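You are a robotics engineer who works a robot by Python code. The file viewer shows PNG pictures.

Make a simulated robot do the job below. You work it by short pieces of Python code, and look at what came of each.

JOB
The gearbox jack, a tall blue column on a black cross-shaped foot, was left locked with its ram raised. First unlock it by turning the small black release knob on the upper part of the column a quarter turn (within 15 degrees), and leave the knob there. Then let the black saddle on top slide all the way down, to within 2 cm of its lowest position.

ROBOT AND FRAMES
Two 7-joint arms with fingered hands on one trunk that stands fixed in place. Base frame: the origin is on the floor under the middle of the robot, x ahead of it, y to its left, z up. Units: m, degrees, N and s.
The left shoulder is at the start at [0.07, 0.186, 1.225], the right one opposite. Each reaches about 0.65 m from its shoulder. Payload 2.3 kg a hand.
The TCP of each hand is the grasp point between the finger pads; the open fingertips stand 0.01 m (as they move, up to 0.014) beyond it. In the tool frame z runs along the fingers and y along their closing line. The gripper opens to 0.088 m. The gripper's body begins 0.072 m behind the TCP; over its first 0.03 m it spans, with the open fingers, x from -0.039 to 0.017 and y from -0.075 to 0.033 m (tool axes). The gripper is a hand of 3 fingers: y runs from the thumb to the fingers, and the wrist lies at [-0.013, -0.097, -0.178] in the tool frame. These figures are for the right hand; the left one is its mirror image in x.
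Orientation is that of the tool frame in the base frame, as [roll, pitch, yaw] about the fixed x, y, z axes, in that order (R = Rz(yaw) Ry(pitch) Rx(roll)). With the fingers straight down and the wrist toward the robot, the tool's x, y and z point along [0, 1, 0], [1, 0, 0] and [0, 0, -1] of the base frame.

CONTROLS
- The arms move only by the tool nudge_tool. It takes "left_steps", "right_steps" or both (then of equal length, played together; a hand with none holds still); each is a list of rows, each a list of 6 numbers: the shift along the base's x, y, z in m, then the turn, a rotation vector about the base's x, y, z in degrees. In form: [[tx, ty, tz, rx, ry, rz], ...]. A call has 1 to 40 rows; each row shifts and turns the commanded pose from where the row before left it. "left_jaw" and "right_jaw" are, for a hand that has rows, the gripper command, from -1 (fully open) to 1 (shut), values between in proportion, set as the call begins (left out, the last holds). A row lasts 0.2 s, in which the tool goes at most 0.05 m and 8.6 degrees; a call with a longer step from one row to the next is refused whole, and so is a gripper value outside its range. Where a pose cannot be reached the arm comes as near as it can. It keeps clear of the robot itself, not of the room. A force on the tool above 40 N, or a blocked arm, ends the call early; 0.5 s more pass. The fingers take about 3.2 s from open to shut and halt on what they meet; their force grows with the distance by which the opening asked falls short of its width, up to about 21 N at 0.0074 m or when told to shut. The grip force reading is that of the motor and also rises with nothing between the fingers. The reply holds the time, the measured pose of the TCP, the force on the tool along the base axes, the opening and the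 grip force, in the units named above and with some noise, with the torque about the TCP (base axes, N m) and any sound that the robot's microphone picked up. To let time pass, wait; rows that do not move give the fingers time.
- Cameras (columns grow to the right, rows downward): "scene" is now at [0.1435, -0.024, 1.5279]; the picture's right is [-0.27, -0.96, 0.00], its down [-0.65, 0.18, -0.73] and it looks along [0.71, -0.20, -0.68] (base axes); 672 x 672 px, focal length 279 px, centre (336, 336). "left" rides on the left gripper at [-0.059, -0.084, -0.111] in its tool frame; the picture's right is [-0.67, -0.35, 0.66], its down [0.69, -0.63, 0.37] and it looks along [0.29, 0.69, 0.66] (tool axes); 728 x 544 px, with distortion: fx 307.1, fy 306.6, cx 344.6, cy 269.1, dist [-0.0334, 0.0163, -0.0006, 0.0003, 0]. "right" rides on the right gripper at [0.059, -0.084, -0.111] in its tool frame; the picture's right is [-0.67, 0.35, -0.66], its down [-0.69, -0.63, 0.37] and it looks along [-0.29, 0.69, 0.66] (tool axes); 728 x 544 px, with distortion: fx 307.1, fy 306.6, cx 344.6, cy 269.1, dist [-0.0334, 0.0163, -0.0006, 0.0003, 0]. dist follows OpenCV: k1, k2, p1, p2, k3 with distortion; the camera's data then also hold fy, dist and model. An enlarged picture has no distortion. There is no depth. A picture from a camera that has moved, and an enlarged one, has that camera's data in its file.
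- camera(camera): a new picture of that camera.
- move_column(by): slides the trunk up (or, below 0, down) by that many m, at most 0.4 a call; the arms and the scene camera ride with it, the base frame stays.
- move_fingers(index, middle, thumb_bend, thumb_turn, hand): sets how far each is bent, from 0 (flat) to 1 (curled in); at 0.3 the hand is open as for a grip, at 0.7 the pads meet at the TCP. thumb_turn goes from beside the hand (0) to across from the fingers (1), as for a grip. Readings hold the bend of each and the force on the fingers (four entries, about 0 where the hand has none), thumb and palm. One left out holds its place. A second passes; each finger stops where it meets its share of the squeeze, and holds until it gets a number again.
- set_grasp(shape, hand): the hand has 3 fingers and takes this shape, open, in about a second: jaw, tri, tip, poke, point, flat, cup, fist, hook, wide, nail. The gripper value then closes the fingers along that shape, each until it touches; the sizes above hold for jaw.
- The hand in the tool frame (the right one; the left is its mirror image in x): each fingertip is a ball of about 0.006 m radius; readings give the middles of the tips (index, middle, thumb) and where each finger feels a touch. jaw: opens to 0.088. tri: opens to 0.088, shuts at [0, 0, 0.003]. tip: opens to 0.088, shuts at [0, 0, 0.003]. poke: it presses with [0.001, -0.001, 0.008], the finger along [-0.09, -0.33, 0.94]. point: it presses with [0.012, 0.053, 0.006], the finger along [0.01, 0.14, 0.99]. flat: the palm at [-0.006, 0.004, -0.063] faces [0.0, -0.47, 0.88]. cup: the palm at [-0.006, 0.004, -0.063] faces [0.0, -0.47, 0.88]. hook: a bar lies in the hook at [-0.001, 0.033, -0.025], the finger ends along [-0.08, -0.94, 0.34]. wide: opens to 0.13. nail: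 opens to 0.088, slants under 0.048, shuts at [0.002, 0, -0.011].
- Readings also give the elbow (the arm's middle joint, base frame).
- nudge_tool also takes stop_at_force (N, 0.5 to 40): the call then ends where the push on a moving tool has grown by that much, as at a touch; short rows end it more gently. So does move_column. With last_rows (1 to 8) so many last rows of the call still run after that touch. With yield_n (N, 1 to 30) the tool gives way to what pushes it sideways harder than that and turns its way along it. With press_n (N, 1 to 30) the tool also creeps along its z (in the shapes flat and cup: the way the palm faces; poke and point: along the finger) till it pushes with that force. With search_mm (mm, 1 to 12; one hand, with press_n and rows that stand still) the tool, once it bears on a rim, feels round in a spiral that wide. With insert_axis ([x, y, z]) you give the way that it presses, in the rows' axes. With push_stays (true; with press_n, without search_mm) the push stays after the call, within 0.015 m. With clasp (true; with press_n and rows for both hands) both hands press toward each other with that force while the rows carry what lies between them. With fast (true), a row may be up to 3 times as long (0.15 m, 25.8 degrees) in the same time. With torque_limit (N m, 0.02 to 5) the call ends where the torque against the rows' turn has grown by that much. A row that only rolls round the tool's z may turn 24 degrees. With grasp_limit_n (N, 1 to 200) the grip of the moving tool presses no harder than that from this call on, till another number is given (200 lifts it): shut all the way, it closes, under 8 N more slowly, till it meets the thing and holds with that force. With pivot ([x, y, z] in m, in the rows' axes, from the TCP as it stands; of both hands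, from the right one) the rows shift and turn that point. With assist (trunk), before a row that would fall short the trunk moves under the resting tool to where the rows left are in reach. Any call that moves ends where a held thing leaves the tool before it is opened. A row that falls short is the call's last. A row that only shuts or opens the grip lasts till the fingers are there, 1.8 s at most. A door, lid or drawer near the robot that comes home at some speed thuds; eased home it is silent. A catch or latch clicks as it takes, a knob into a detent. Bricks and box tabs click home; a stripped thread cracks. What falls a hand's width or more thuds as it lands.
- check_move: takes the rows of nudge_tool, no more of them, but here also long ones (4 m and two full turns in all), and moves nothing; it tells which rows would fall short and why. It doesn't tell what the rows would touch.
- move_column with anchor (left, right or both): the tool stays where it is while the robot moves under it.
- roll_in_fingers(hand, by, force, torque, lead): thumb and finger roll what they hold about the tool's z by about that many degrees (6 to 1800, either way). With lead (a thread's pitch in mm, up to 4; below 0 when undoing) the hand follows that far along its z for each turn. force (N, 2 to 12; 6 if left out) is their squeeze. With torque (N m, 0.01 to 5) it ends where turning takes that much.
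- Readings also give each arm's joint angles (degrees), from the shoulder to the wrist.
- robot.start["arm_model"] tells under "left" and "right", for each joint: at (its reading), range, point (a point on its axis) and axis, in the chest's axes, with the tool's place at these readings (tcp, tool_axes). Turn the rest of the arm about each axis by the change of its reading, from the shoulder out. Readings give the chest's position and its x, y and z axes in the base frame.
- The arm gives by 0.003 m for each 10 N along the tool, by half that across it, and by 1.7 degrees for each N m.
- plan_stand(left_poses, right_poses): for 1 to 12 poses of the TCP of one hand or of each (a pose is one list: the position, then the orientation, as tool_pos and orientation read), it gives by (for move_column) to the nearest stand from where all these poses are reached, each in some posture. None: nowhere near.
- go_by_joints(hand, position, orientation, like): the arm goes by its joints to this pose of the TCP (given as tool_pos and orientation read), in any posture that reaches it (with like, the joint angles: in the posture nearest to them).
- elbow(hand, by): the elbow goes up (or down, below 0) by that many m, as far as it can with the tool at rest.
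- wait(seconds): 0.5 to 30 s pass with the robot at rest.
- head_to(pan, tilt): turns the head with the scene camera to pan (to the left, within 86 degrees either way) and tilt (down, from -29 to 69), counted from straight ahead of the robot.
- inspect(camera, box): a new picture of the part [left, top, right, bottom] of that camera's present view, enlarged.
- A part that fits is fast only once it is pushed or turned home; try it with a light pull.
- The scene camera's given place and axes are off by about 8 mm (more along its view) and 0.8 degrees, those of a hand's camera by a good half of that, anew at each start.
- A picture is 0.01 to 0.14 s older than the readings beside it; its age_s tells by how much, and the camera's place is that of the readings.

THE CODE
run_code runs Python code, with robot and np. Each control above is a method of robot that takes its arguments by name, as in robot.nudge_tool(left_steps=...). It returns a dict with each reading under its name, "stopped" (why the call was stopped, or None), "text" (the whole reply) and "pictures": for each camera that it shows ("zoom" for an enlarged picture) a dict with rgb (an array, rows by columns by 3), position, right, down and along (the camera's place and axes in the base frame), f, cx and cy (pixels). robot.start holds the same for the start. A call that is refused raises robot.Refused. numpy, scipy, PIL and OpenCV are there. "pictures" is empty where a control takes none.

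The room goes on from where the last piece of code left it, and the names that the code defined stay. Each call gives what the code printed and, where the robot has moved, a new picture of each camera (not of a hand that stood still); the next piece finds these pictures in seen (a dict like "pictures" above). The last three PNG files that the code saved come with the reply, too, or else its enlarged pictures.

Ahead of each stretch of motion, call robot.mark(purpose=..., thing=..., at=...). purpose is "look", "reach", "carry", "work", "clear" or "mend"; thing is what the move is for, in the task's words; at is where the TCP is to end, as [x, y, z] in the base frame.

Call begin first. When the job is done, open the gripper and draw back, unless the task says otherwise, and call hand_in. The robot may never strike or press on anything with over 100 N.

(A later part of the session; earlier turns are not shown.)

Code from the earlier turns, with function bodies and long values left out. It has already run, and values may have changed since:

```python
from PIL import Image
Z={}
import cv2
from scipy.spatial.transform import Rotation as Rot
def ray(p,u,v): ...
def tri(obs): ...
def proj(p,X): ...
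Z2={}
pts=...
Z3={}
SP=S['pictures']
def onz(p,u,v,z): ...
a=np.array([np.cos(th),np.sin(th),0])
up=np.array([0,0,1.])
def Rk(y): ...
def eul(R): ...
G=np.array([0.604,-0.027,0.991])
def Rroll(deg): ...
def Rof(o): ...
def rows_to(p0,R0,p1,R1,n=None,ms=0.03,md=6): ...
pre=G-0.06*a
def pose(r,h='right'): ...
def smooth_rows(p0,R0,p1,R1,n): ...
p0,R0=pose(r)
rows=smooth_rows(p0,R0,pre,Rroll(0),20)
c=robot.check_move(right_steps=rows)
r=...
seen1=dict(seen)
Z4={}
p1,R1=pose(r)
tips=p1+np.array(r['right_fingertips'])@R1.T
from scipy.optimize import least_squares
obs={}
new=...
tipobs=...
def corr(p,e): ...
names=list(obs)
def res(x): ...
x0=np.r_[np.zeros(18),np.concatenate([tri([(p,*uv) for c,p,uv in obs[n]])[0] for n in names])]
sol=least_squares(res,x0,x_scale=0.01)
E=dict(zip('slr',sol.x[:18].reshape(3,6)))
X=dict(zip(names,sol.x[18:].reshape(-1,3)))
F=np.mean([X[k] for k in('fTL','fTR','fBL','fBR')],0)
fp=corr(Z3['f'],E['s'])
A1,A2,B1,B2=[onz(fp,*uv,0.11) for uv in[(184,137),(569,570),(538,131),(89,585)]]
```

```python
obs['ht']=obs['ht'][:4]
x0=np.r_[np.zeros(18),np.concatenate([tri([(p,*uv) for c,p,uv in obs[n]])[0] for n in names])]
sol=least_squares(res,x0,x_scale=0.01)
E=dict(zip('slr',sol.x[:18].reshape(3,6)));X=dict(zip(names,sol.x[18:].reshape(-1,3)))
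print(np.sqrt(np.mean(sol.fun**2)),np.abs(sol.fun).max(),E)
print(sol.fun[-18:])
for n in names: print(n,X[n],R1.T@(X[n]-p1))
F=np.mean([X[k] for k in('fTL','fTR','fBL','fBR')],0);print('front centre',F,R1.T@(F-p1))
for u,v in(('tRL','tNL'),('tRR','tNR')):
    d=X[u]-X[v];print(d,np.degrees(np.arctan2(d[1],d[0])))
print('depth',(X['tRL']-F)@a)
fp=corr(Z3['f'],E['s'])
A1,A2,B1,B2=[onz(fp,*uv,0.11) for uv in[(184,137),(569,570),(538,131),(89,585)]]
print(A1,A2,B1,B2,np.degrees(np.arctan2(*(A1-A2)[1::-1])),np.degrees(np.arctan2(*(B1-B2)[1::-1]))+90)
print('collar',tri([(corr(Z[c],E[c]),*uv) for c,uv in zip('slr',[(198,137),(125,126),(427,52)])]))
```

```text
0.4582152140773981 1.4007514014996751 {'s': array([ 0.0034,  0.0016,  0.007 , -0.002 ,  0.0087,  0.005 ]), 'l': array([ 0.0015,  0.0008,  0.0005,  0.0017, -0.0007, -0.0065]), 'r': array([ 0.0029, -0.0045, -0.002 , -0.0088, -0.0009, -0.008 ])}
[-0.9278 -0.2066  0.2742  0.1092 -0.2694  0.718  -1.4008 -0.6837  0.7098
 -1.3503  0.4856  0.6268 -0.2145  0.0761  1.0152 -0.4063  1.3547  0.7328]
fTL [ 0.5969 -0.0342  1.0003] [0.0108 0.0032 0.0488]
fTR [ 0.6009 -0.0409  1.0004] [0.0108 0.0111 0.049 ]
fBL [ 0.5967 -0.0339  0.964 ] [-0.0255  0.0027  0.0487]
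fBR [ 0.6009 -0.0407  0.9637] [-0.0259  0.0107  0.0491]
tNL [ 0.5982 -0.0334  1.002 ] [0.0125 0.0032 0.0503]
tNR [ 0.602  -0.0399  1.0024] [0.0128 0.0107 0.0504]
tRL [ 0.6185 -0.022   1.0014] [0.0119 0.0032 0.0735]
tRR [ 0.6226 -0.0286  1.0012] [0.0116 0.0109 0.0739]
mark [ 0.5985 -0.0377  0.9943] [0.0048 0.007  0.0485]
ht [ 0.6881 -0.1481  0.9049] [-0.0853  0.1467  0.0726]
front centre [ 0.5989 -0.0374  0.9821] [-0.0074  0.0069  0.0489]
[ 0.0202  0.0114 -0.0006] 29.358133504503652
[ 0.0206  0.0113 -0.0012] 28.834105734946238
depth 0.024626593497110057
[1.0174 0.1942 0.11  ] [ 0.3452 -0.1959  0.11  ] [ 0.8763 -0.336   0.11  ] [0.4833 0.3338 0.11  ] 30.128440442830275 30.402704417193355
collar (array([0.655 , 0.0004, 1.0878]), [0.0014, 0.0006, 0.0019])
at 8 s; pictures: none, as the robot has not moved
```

```python
th=np.radians(29.8)
a=np.array([np.cos(th),np.sin(th),0]);rt=np.array([np.sin(th),-np.cos(th),0])
G=F+0.011*a
def brief(r):
    print({k:r[k] for k in r if k in('t','stopped') or k.startswith('right') or 'sound' in k})
    print([l for l in r['text'].split('\n') if not l.startswith(('left_','right_','chest','head','trunk','t:'))])
robot.mark(purpose='reach',thing='release knob',at=[float(x) for x in G])
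mid=G-0.025*a
rows=rows_to(p1,R1,mid,Rroll(0),n=4)+rows_to(mid,Rroll(0),G,Rroll(0),n=4)
r=robot.nudge_tool(right_steps=rows,right_jaw=0.35,stop_at_force=5)
brief(r)
print(G)
Z5={}
Z5['s']=robot.inspect(camera='scene',box=[240,245,300,305])['pictures']['zoom']
Z5['l']=robot.inspect(camera='left',box=[450,5,570,95])['pictures']['zoom']
Z5['r']=robot.inspect(camera='right',box=[230,260,410,394])['pictures']['zoom']
def save(Zs,g=0.6):
    for k,p in Zs.items():
        Image.fromarray((255*(p['rgb']/255.)**g).astype(np.uint8)).save(f'z_{k}.png')
save(Z5)
```

```text
{'stopped': None, 't': 11.8, 'right_tool_pos': [0.6081, -0.0334, 0.9826], 'right_orientation': [-153.0, -89.8, 2.5], 'right_ft_force': [0.3, 0.6, -0.1], 'right_torque': [-0.03, -0.01, -0.01], 'right_opening': 0.0283, 'right_grasp_force': 0.1, 'right_shape': 'jaw', 'right_bend': [0.57, 0.57, 0.58, 1.0], 'right_finger forces': [0.1, 0.1, 0.0, 0.0, 0.1, 0.0], 'right_fingertips': [[0.0053, 0.0195, 0.0034], [-0.0092, 0.0203, 0.0045], [-0.0006, -0.0208, 0.0026]], 'right_joint angles': [108.5, 12.0, 67.3, 81.7, 16.1, 71.4, 15.9], 'right_elbow': [0.2904, -0.2111, 1.0165], "right joints allow a turn about the tool's z of": [240.0, -240.0]}
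["right joints allow a turn about the tool's z of: [240.0, -240.0]"]
[ 0.6084 -0.032   0.9821]
at 12 s; pictures: scene, right, z_s.png, z_l.png, z_r.png
```

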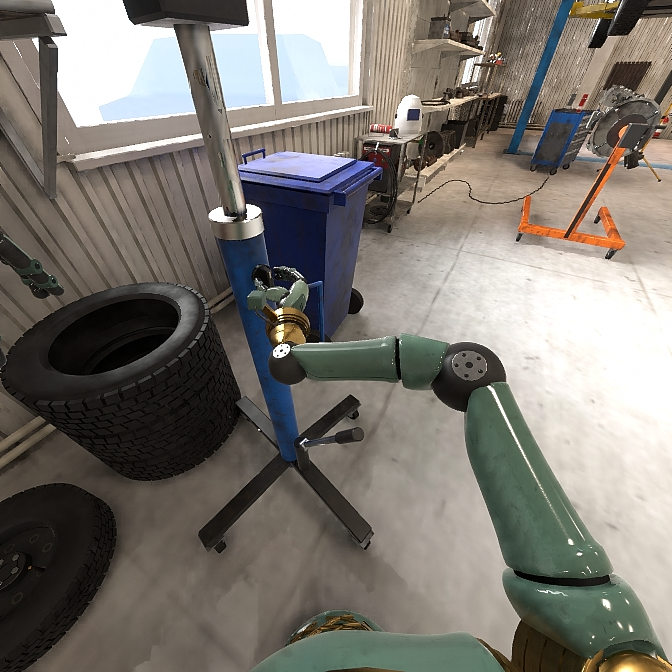

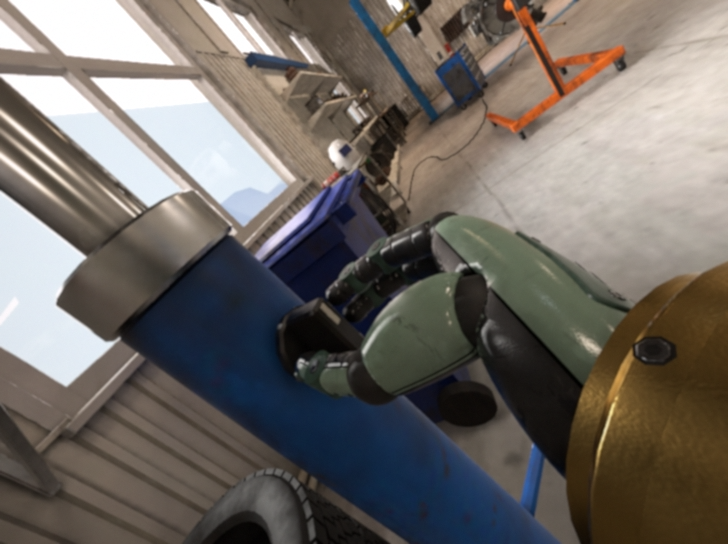

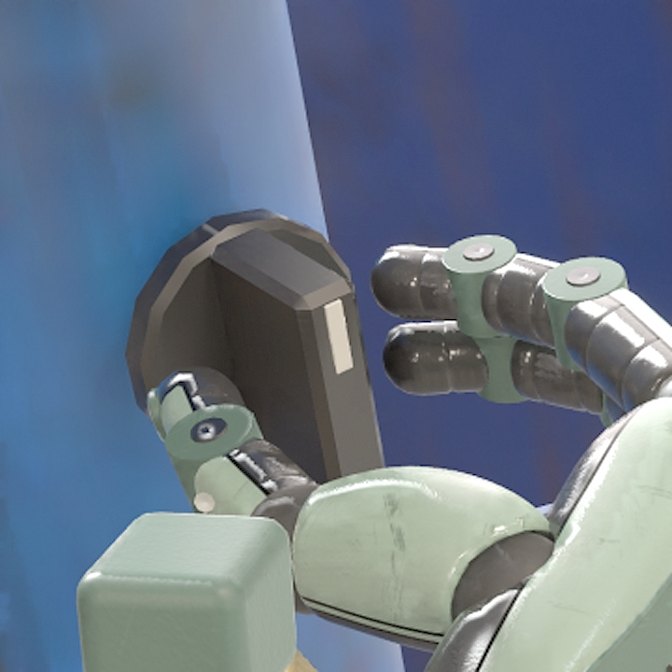

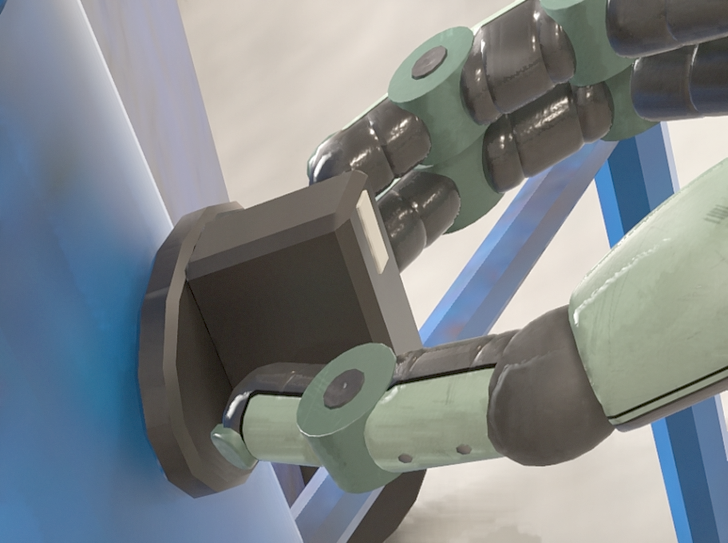

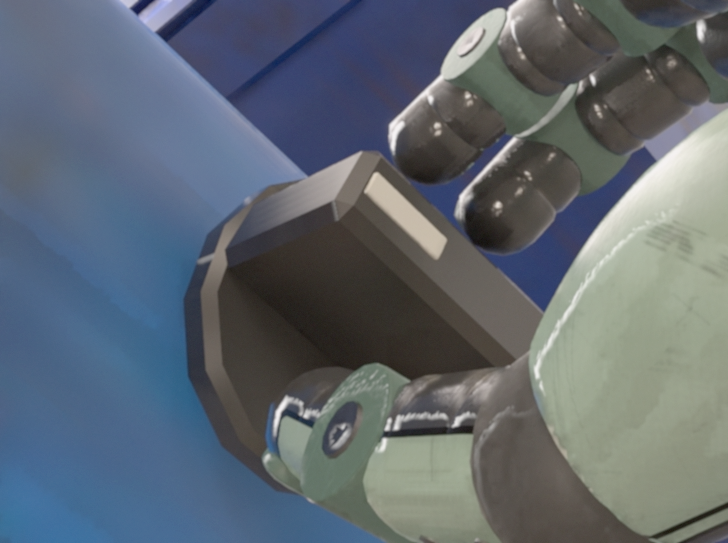

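```python
m,e=tri([(corr(Z5[c],E[c]),*uv) for c,uv in zip('slr',[(338,336),(372,232),(405,215)])])
print(m,e,m-X['mark'])
p2,R2=pose(r)
d=G+0.5*(m-X['mark'])-p2;d-=a*(d@a);print(d)
if np.linalg.norm(d)<0.003:
    r=robot.nudge_tool(right_steps=[[float(d[0]),float(d[1]),float(d[2]),0,0,0]]+[[0]*6]*6,right_jaw=1)
    brief(r)
Z6={}
Z6['s']=robot.inspect(camera='scene',box=[240,245,300,305])['pictures']['zoom']
Z6['l']=robot.inspect(camera='left',box=[450,5,570,95])['pictures']['zoom']
Z6['r']=robot.inspect(camera='right',box=[230,260,410,394])['pictures']['zoom']
save(Z6)
```

```text
[ 0.5988 -0.0376  0.9938] [0.0003, 0.0005, 0.0005] [ 0.0003  0.0001 -0.0005]
[-0.0005  0.0009 -0.0008]
{'stopped': None, 't': 13.6, 'right_tool_pos': [0.608, -0.0322, 0.9843], 'right_orientation': [-169.1, -89.9, 18.6], 'right_ft_force': [0.5, 0.5, 3.2], 'right_mean force': [0.28, 0.23, 0.47], 'right_torque': [-0.04, -0.04, 0.03], 'right_opening': 0.0071, 'right_grasp_force': 21.3, 'right_shape': 'jaw', 'right_bend': [0.68, 0.67, 0.68, 1.0], 'right_finger forces': [14.3, 6.9, 0.0, 0.1, 19.7, 0.0], 'right_fingertips': [[0.0006, 0.0081, 0.0021], [-0.0091, 0.0101, 0.0031], [-0.0015, -0.0084, 0.0017]], 'right_touch': [[0.0, 0.0063, 0.0018], [-0.0079, 0.0066, 0.0027], [-0.0013, -0.0055, 0.002]], 'right_joint angles': [108.4, 11.8, 67.3, 81.7, 16.0, 71.6, 16.0], 'right_elbow': [0.2911, -0.2128, 1.0189], "right joints allow a turn about the tool's z of": [240.0, -240.0]}
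["right joints allow a turn about the tool's z of: [240.0, -240.0]"]
at 14 s; pictures: scene, right, z_s.png, z_l.png, z_r.png
```

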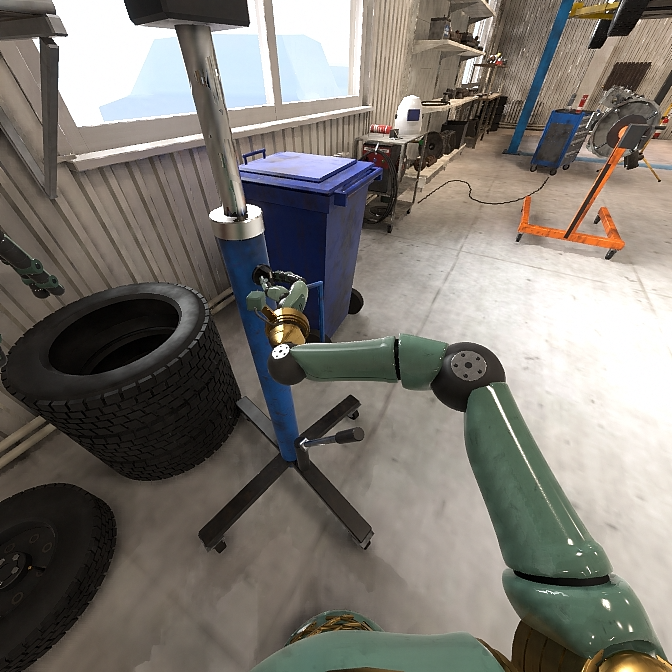

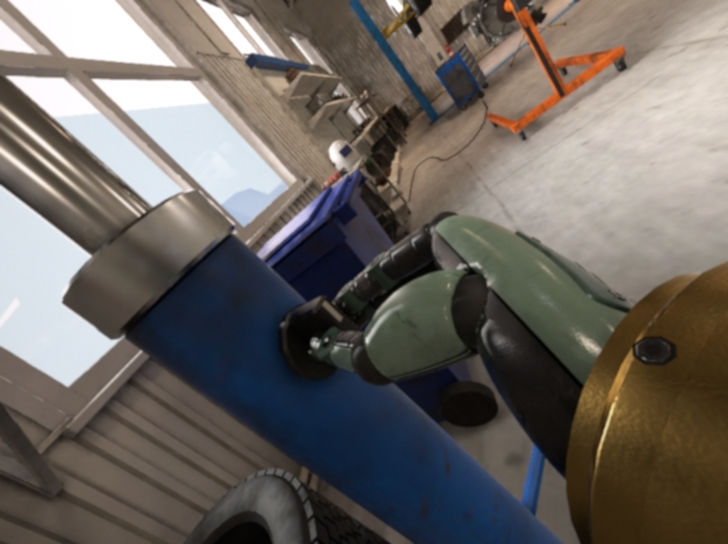

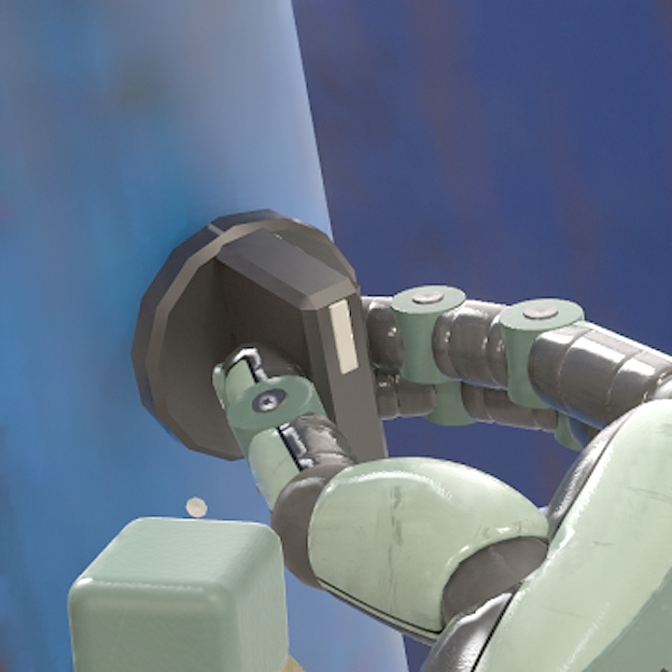

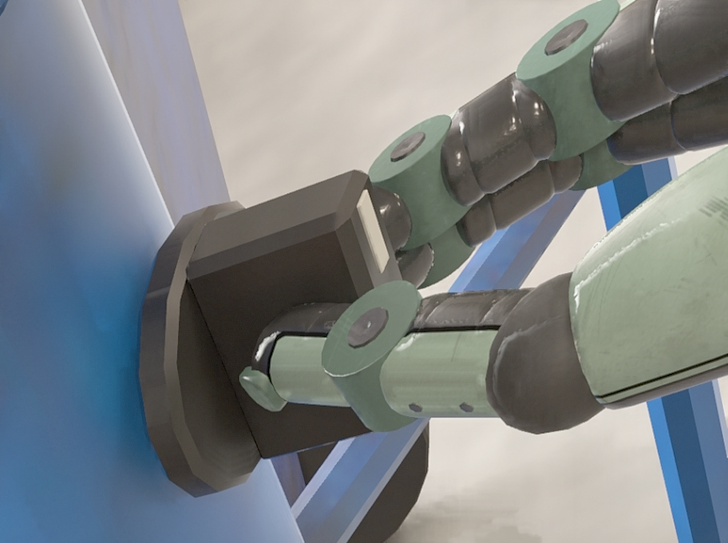

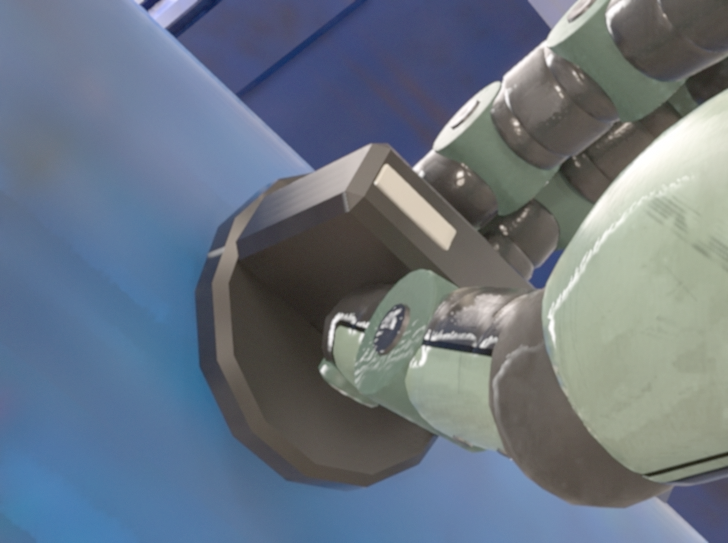

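```python
robot.mark(purpose='work',thing='release knob',at=[float(x) for x in G])
def turn_rows(deg,n): return [[0,0,0]+[float(x) for x in -a*deg/n] for _ in range(n)]
def roll(r):
    R=pose(r)[1];return np.degrees(np.arctan2(R[:,1]@up,R[:,1]@rt))
def zooms():
    Zs={}
    Zs['s']=robot.inspect(camera='scene',box=[240,245,300,305])['pictures']['zoom']
    Zs['l']=robot.inspect(camera='left',box=[450,5,570,95])['pictures']['zoom']
    Zs['r']=robot.inspect(camera='right',box=[230,260,410,394])['pictures']['zoom']
    save(Zs);return Zs
r=robot.nudge_tool(right_steps=turn_rows(30,10),torque_limit=0.25)
brief(r);print(roll(r),np.array(r['right_torque'])@a)
Z7=zooms()
```

```text
{'stopped': None, 't': 16.0, 'right_tool_pos': [0.6076, -0.0322, 0.9817], 'right_orientation': [90.0, -60.5, 119.6], 'right_ft_force': [0.9, 0.9, 1.0], 'right_torque': [0.12, 0.1, -0.02], 'right_opening': 0.0063, 'right_grasp_force': 20.6, 'right_shape': 'jaw', 'right_bend': [0.65, 0.71, 0.68, 1.0], 'right_finger forces': [17.2, 3.1, 0.0, 0.0, 21.3, 0.0], 'right_fingertips': [[0.0018, 0.0112, 0.0034], [-0.0099, 0.0058, 0.0009], [0.0034, -0.0079, 0.0018]], 'right_touch': [[0.0028, 0.0094, 0.0028], [-0.0076, 0.0021, 0.0006], [0.0022, -0.0047, 0.0019]], 'right_joint angles': [108.9, 9.4, 52.8, 81.1, -2.7, 75.7, 12.3], 'right_elbow': [0.2914, -0.2038, 1.0152], "right joints allow a turn about the tool's z of": [270.0, -210.0]}
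["right joints allow a turn about the tool's z of: [270.0, -210.0]"]
29.500149604454897 0.15382925050702695
at 16 s; pictures: scene, right, z_s.png, z_l.png, z_r.png
```

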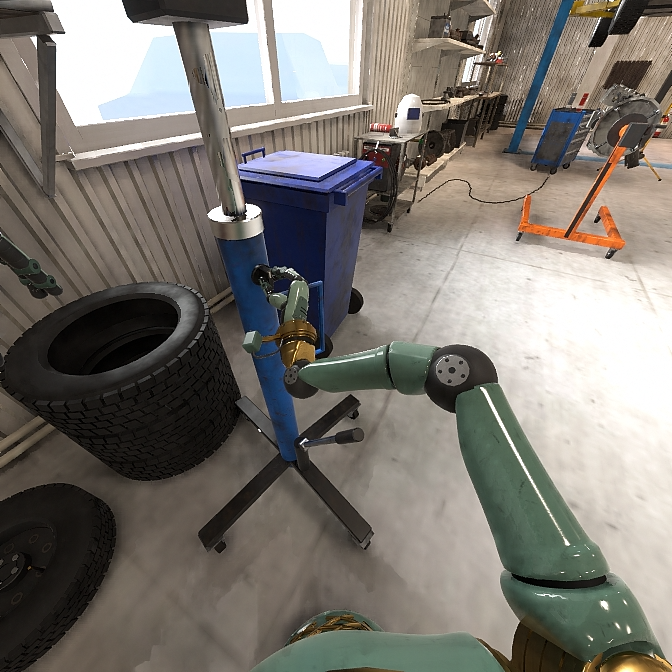

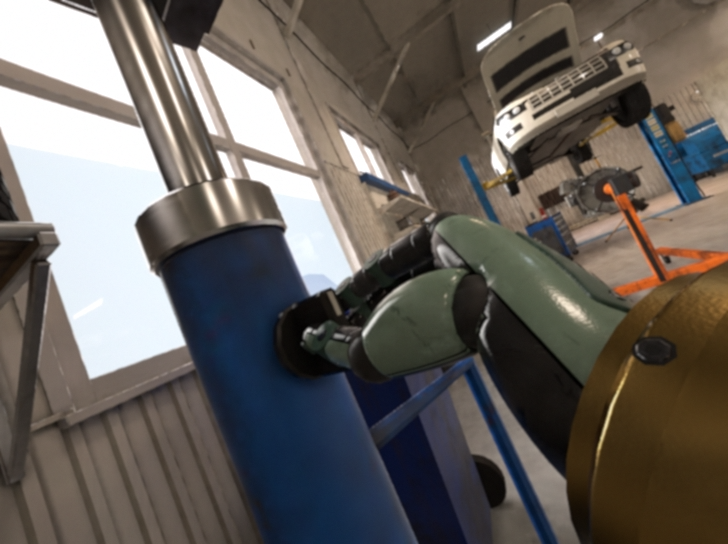

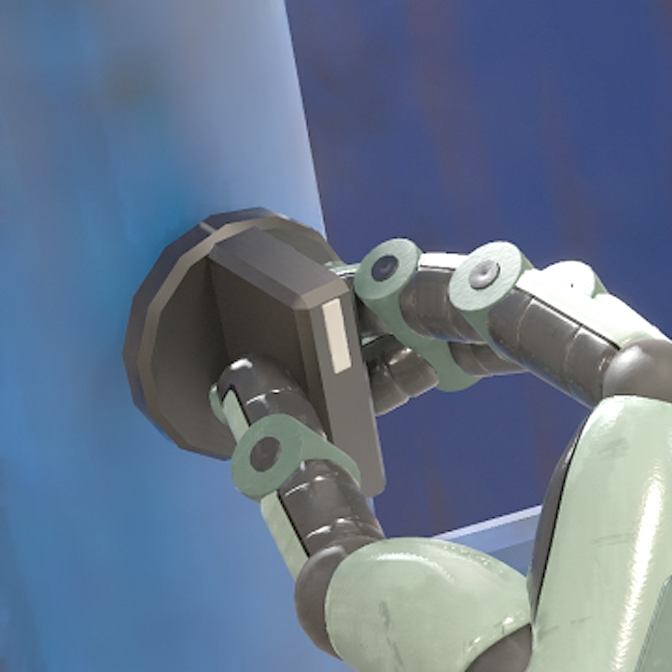

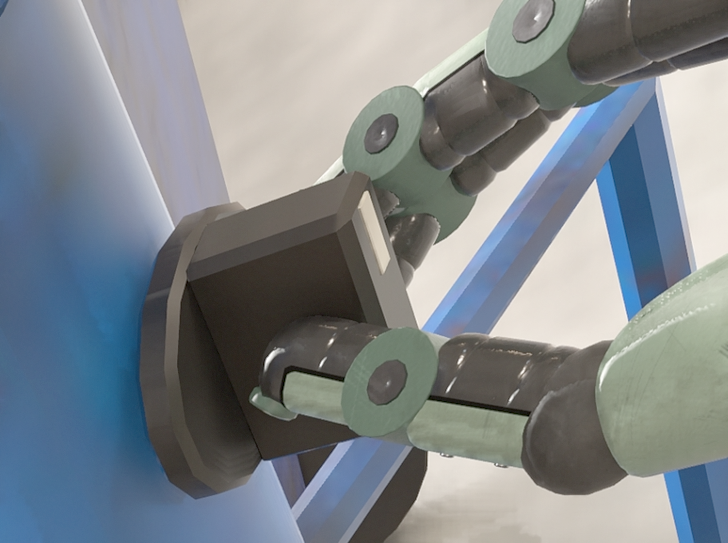

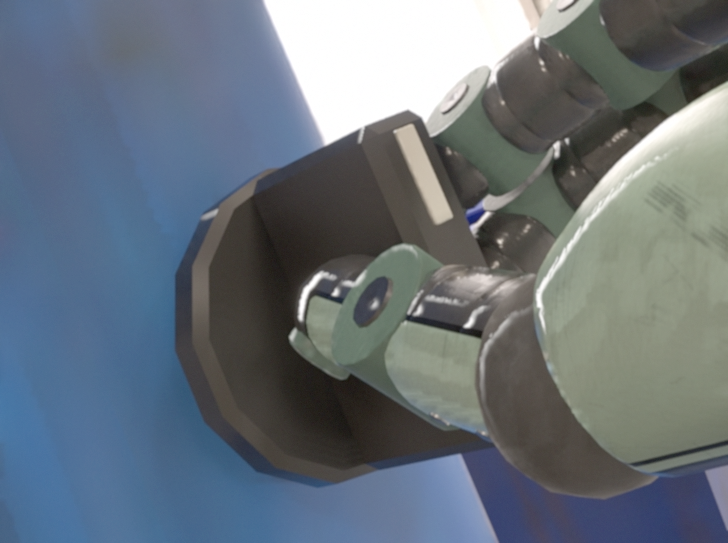

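```python
robot.mark(purpose='work',thing='release knob',at=[float(x) for x in G])
print(robot.check_move(right_steps=turn_rows(-150,25))['text'])
r=robot.nudge_tool(right_steps=turn_rows(-65,13),torque_limit=0.45)
brief(r);print(roll(r),np.array(r['right_torque'])@a)
Z8=zooms()
```

```text
every row is in reach
right fingertips at the last pose, as now bent (base frame): [[0.608, -0.028, 0.972], [0.602, -0.022, 0.982], [0.612, -0.038, 0.987]]
{'stopped': None, 't': 19.1, 'right_tool_pos': [0.6096, -0.0354, 0.985], 'right_orientation': [-89.9, -55.1, -61.0], 'right_ft_force': [5.5, -1.5, 10.5], 'right_torque': [-0.19, -0.1, -0.16], 'right_opening': 0.0062, 'right_grasp_force': 20.9, 'right_shape': 'jaw', 'right_bend': [0.71, 0.63, 0.67, 1.0], 'right_finger forces': [7.2, 17.2, 0.0, 0.0, 20.8, 0.0], 'right_fingertips': [[0.0057, 0.0043, 0.0015], [-0.0087, 0.0127, 0.0033], [-0.0087, -0.0075, 0.0013]], 'right_touch': [[0.0033, 0.0008, 0.001], [-0.0114, 0.0119, 0.0062], [-0.0067, -0.0058, 0.0009]], 'right_joint angles': [107.5, 14.6, 82.9, 77.3, 39.4, 66.5, 18.7], 'right_elbow': [0.2869, -0.2216, 1.0207], "right joints allow a turn about the tool's z of": [200.0, -280.0]}
["right joints allow a turn about the tool's z of: [200.0, -280.0]"]
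-34.90182196619234 -0.21457283224285192
at 19 s; pictures: scene, right, z_s.png, z_l.png, z_r.png
```

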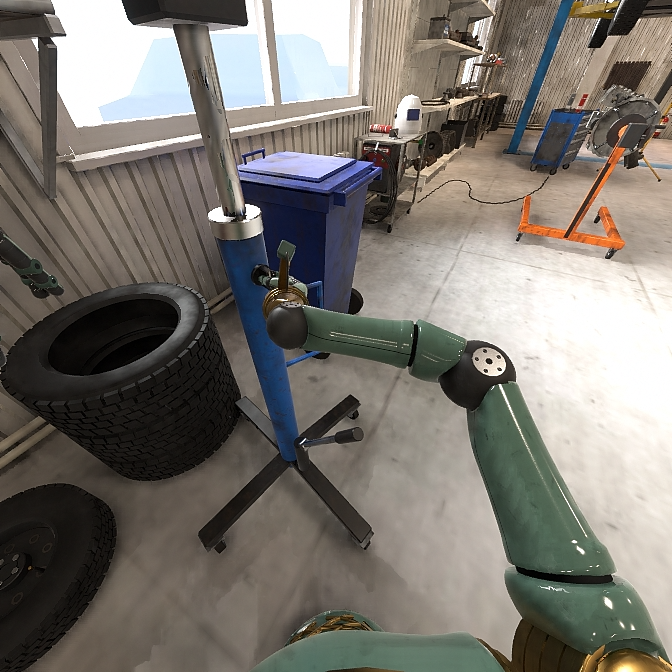

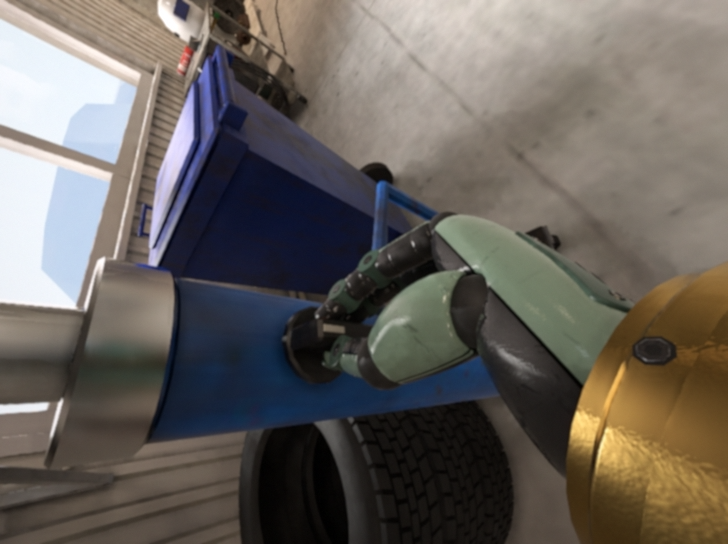

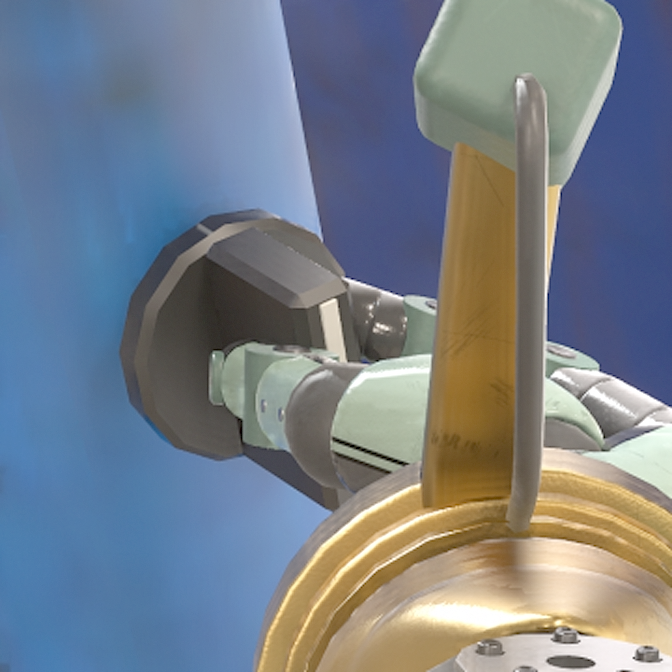

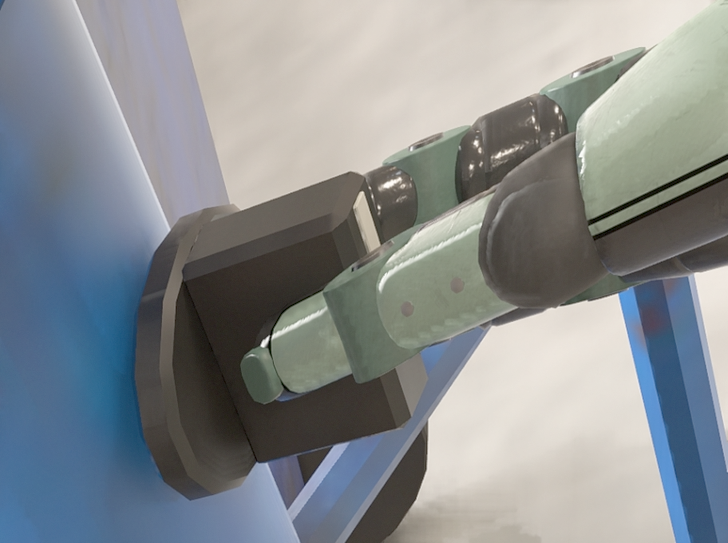

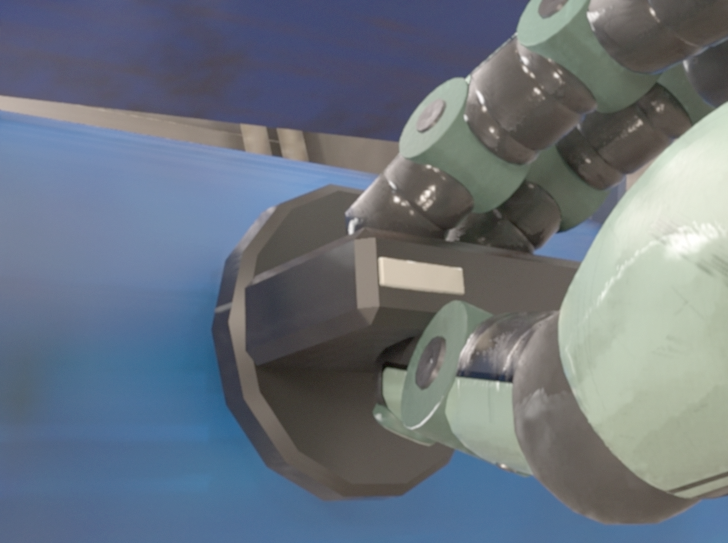

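```python
def rectify(p,c,centre,half=0.03,n=600):
    q=corr(p,E[c]);g=np.linspace(-half,half,n)
    U,V=np.meshgrid(g,-g)
    W=centre+U.reshape(-1,1)*rt+V.reshape(-1,1)*up
    uv=proj(q,W).astype(np.float32).reshape(n,n,2)
    return cv2.remap(p['rgb'],uv[...,0],uv[...,1],cv2.INTER_CUBIC)
from scipy import ndimage as ndi
def markangle(im,seed):
    g=im.astype(float).mean(2);v=g[seed[1],seed[0]]
    lab,_=ndi.label(g>v*0.7);m=lab==lab[seed[1],seed[0]]
    yy,xx=np.nonzero(m);C=np.cov(xx,yy);w,V=np.linalg.eigh(C);d=V[:,1]*(-np.sign(V[1,1]))
    return round(np.degrees(np.arctan2(-d[0],-d[1])),2),m.sum(),xx.mean().round(1),yy.mean().round(1)
rowsim=[]
for c in 'sr':
    ims=[]
    for nm,Zs in (('Z5',Z5),('Z6',Z6),('Z7',Z7),('Z8',Z8)):
        im=rectify(Zs[c],c,F);ims.append(im)
        g=cv2.GaussianBlur(im.astype(float).mean(2),(0,0),8)[150:200,260:340];j,i=np.unravel_index(g.argmax(),g.shape)
        print(c,nm,markangle(im,(i+260,j+150)))
    rowsim.append(np.hstack(ims))
im=np.vstack(rowsim);im=(255*(im/255.)**0.6).astype(np.uint8)
Image.fromarray(im).resize((1600,800)).save('rect.png')
# left camera: shift of wing top, disc, column, background
def shift(A,B,box):
    l,t,rr,b=box;Ag=cv2.cvtColor(A,cv2.COLOR_RGB2GRAY).astype(np.float32)**.6;Bg=cv2.cvtColor(B,cv2.COLOR_RGB2GRAY).astype(np.float32)**.6
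    m=14;R_=cv2.matchTemplate(Bg[t-m:b+m,l-m:rr+m],Ag[t:b,l:rr],cv2.TM_CCOEFF_NORMED)
    R_=cv2.resize(R_,None,fx=10,fy=10,interpolation=cv2.INTER_CUBIC);j,i=np.unravel_index(R_.argmax(),R_.shape)
    return round((i+.5)/10-.5-m,1),round((j+.5)/10-.5-m,1)
for nm,Zs in (('Z6',Z6),('Z7',Z7),('Z8',Z8)):
    print(nm,'L',[shift(Z5['l']['rgb'],Zs['l']['rgb'],b) for b in[(325,190,372,240),(160,215,215,295),(150,440,205,505)]],
      'S',[shift(Z5['s']['rgb'],Zs['s']['rgb'],b) for b in[(285,280,340,330),(185,205,260,260),(120,300,150,385)]])
```

```text
s Z5 (np.float64(0.25), np.int64(3865), np.float64(298.1), np.float64(182.4))
s Z6 (np.float64(0.11), np.int64(3820), np.float64(297.1), np.float64(182.5))
s Z7 (np.float64(0.33), np.int64(3817), np.float64(296.2), np.float64(181.6))
s Z8 (np.float64(30.44), np.int64(25439), np.float64(374.5), np.float64(313.8))
r Z5 (np.float64(-0.11), np.int64(3943), np.float64(302.3), np.float64(190.0))
r Z6 (np.float64(0.24), np.int64(3936), np.float64(323.5), np.float64(190.1))
r Z7 (np.float64(0.75), np.int64(3899), np.float64(312.0), np.float64(179.0))
r Z8 (np.float64(-0.73), np.int64(3815), np.float64(320.0), np.float64(209.8))
Z6 L [(np.float64(0.7), np.float64(-0.4)), (np.float64(0.8), np.float64(-0.4)), (np.float64(0.8), np.float64(-0.8))] S [(np.float64(5.4), np.float64(0.2)), (np.float64(5.4), np.float64(0.2)), (np.float64(5.4), np.float64(0.3))]
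Z7 L [(np.float64(1.6), np.float64(0.7)), (np.float64(1.3), np.float64(0.6)), (np.float64(1.3), np.float64(1.1))] S [(np.float64(-2.2), np.float64(-0.7)), (np.float64(-2.3), np.float64(-1.6)), (np.float64(-3.2), np.float64(-0.3))]
Z8 L [(np.float64(-3.2), np.float64(1.1)), (np.float64(-3.2), np.float64(1.6)), (np.float64(-3.4), np.float64(2.1))] S [(np.float64(-4.6), np.float64(-1.3)), (np.float64(-5.8), np.float64(-0.3)), (np.float64(-6.1), np.float64(-0.4))]
at 19 s; pictures: rect.png
```

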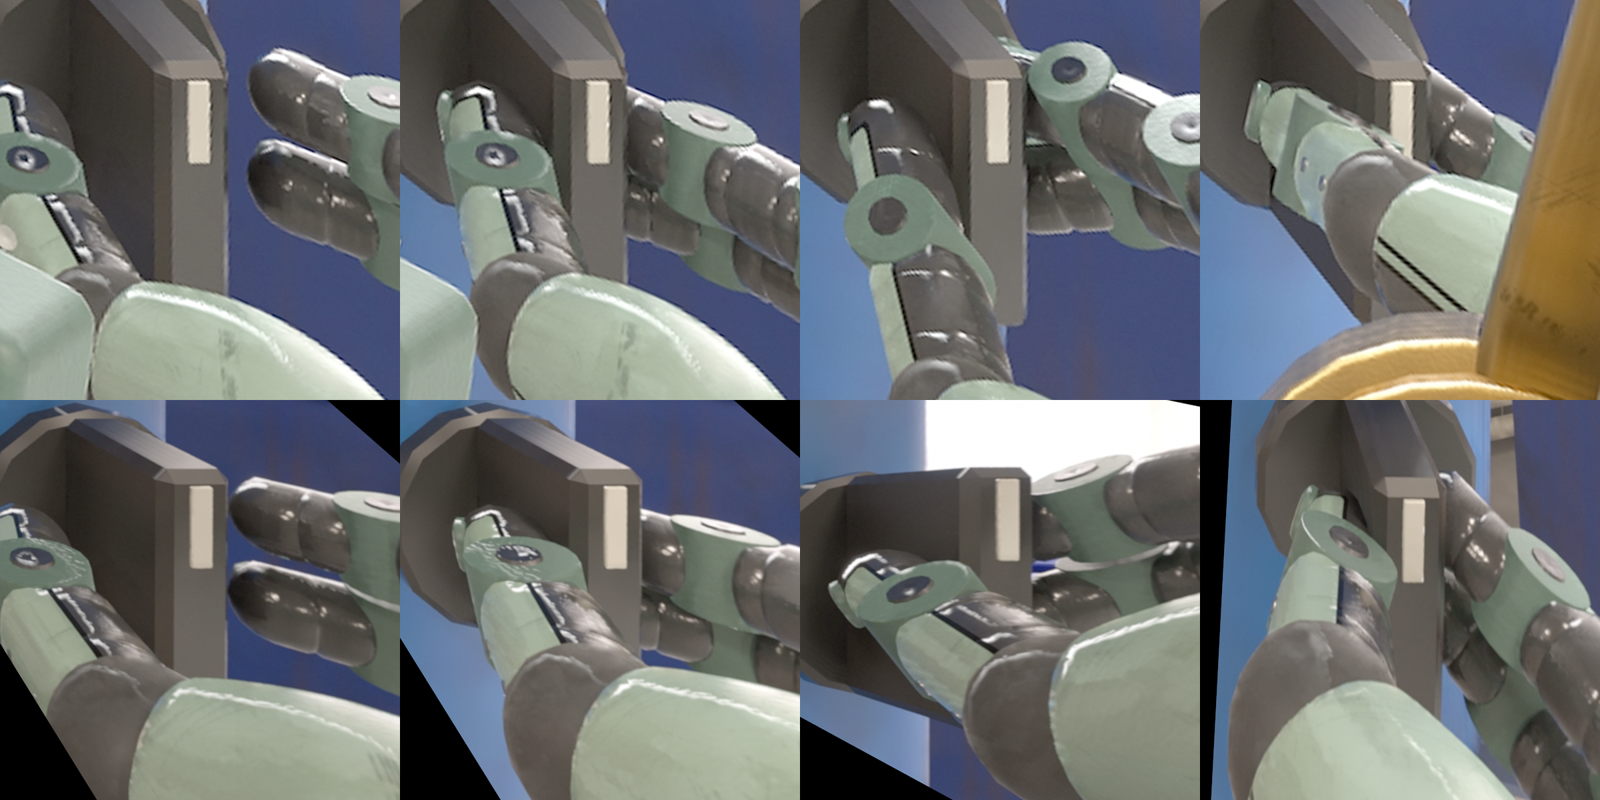

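```python
cur=-35.
xt=Rroll(33)[:,0]
sh=np.array([0,0,-0.0012])-0.003*xt
rows=turn_rows(68,10)
for i in range(4,10):
    for j in range(3): rows[i][j]=float(sh[j]/6)
for end in (145,155,165):
    print(end,robot.check_move(right_steps=rows+turn_rows(end-33,22))['text'])
def tipsuv(r,piv=0.003):
    R=pose(r)[1];T=(np.array(r['right_fingertips'])-[piv,0,0])@R.T
    return np.stack([T@rt,T@up,T@a],1)*1000
if 'every row is in reach' in robot.check_move(right_steps=rows+turn_rows(150-33,22))['text']:
    robot.mark(purpose='mend',thing='release knob',at=[float(x) for x in G+sh])
    r=robot.nudge_tool(right_steps=rows,right_jaw=0.51)
    brief(r);print(roll(r),np.array(r['right_torque'])@a);print(tipsuv(r))
    Z9=zooms()
```

```text
145 every row is in reach
right fingertips at the last pose, as now bent (base frame): [[0.605, -0.028, 0.977], [0.608, -0.027, 0.993], [0.614, -0.044, 0.981]]
155 every row is in reach
right fingertips at the last pose, as now bent (base frame): [[0.606, -0.029, 0.976], [0.607, -0.025, 0.992], [0.614, -0.043, 0.983]]
165 every row is in reach
right fingertips at the last pose, as now bent (base frame): [[0.606, -0.029, 0.975], [0.606, -0.023, 0.991], [0.614, -0.042, 0.985]]
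{'stopped': None, 't': 21.9, 'right_tool_pos': [0.6087, -0.0348, 0.9792], 'right_orientation': [90.2, -57.1, 119.5], 'right_ft_force': [0.0, -1.1, -0.8], 'right_torque': [0.0, 0.0, -0.01], 'right_opening': 0.0204, 'right_grasp_force': 0.1, 'right_shape': 'jaw', 'right_bend': [0.59, 0.59, 0.61, 1.0], 'right_finger forces': [0.0, 0.1, 0.1, 0.1, 0.0, 0.1], 'right_fingertips': [[0.0055, 0.017, 0.0038], [-0.0096, 0.0165, 0.0035], [-0.0002, -0.0184, 0.0033]], 'right_joint angles': [108.7, 9.1, 50.2, 80.3, -5.0, 75.6, 12.7], 'right_elbow': [0.29, -0.2039, 1.0173], "right joints allow a turn about the tool's z of": [270.0, -210.0]}
["right joints allow a turn about the tool's z of: [270.0, -210.0]"]
32.89978937844543 0.0
[[ 12.9244  11.3258   3.7917]
 [ 20.7057  -1.6235   3.4492]
 [-13.7033 -12.6874   3.3075]]
at 22 s; pictures: scene, right, z_s.png, z_l.png, z_r.png
```

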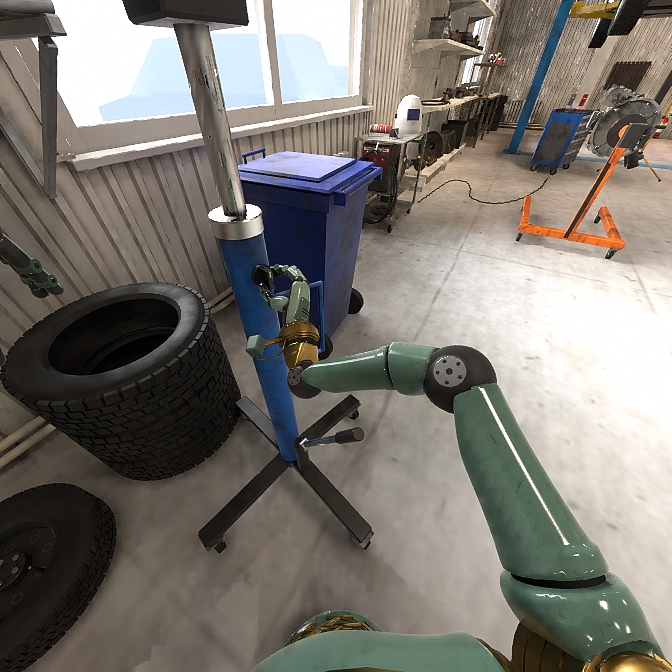

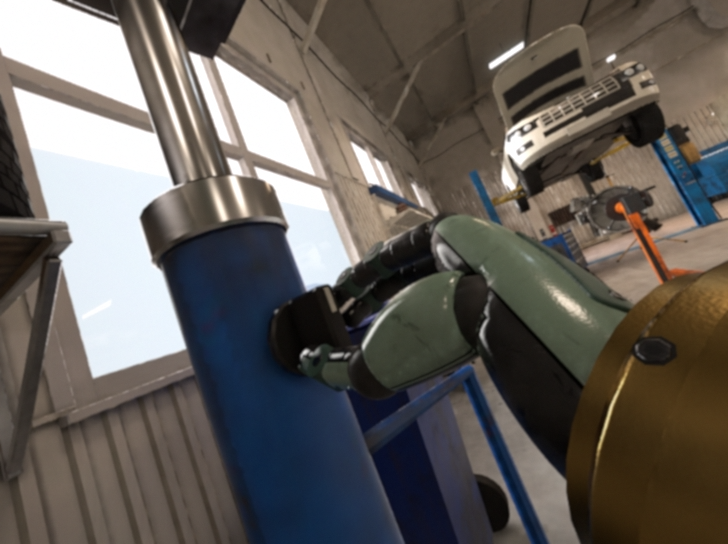

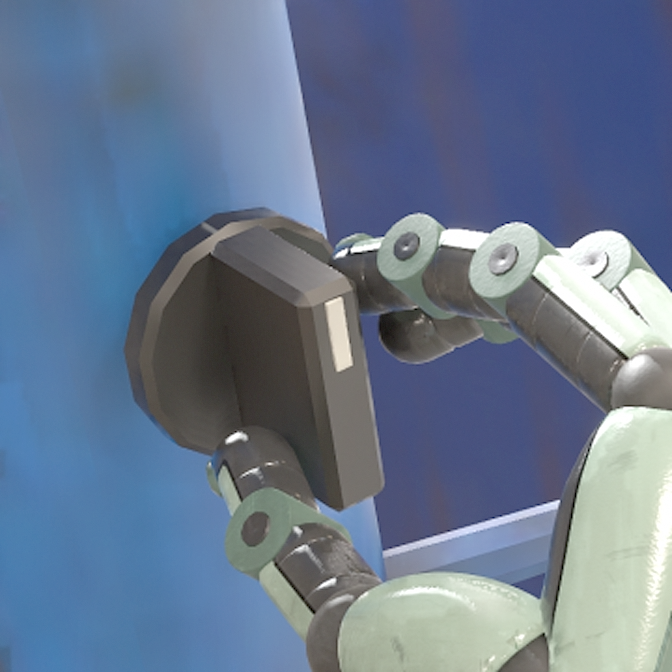

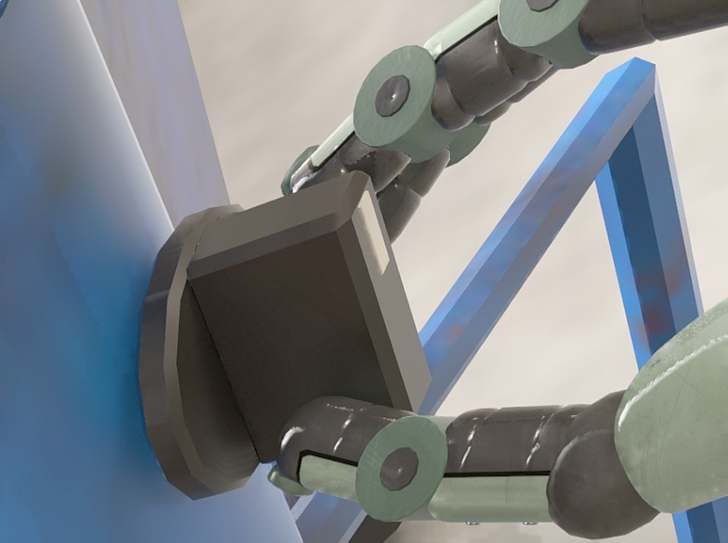

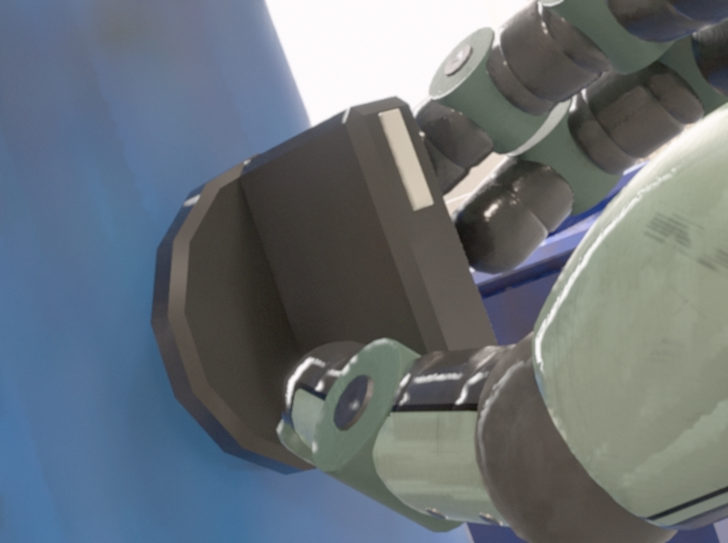

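```python
m,e=tri([(corr(Z9[c],E[c]),*uv) for c,uv in zip('slr',[(338,335),(372,232),(405,160)])])
t_,e2=tri([(corr(Z9[c],E[c]),*uv) for c,uv in zip('slr',[(245,457),(309,450),(322,385)])])
d=t_-(m-0.012*up);print(e,e2,d@rt,d@up,d@a)
piv=0.003*Rroll(33)[:,0]
robot.mark(purpose='work',thing='release knob',at=[float(x) for x in G])
rows=turn_rows(37,12);rows[0][2]=0.0007
r=robot.nudge_tool(right_steps=rows,pivot=[float(x) for x in piv],torque_limit=0.55)
brief(r);print(roll(r),np.array(r['right_torque'])@a);print(tipsuv(r))
Z10=zooms()
```

```text
[0.0014, 0.0014, 0.0014] [0.0009, 0.0016, 0.0018] -0.015091032989802184 -0.009173412598803887 0.010644151411616792
{'stopped': None, 't': 25.5, 'right_tool_pos': [0.6085, -0.0368, 0.9802], 'right_orientation': [90.0, -21.1, 119.5], 'right_ft_force': [1.5, -2.5, -0.3], 'right_torque': [0.35, 0.21, -0.05], 'right_opening': 0.0227, 'right_grasp_force': 6.2, 'right_shape': 'jaw', 'right_bend': [0.59, 0.62, 0.59, 0.96], 'right_finger forces': [13.2, 0.0, 0.0, 0.1, 10.1, 0.0], 'right_fingertips': [[0.0029, 0.0182, 0.0027], [-0.0101, 0.0152, 0.0031], [0.0085, -0.0184, 0.0022]], 'right_touch': [[0.0063, 0.0173, 0.0027], None, [0.0042, -0.0177, -0.0002]], 'right_joint angles': [108.9, 6.4, 32.7, 72.4, -25.0, 77.8, 7.1], 'right_elbow': [0.2947, -0.1996, 1.0111], "right joints allow a turn about the tool's z of": [310.0, -170.0]}
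["right joints allow a turn about the tool's z of: [310.0, -170.0]"]
68.90026378392456 0.40808244049491155
[[  6.6593  16.9438   2.6652]
 [ 17.7096   9.4649   3.0073]
 [-11.7435 -15.1864   2.2615]]
at 25 s; pictures: scene, right, z_s.png, z_l.png, z_r.png
```

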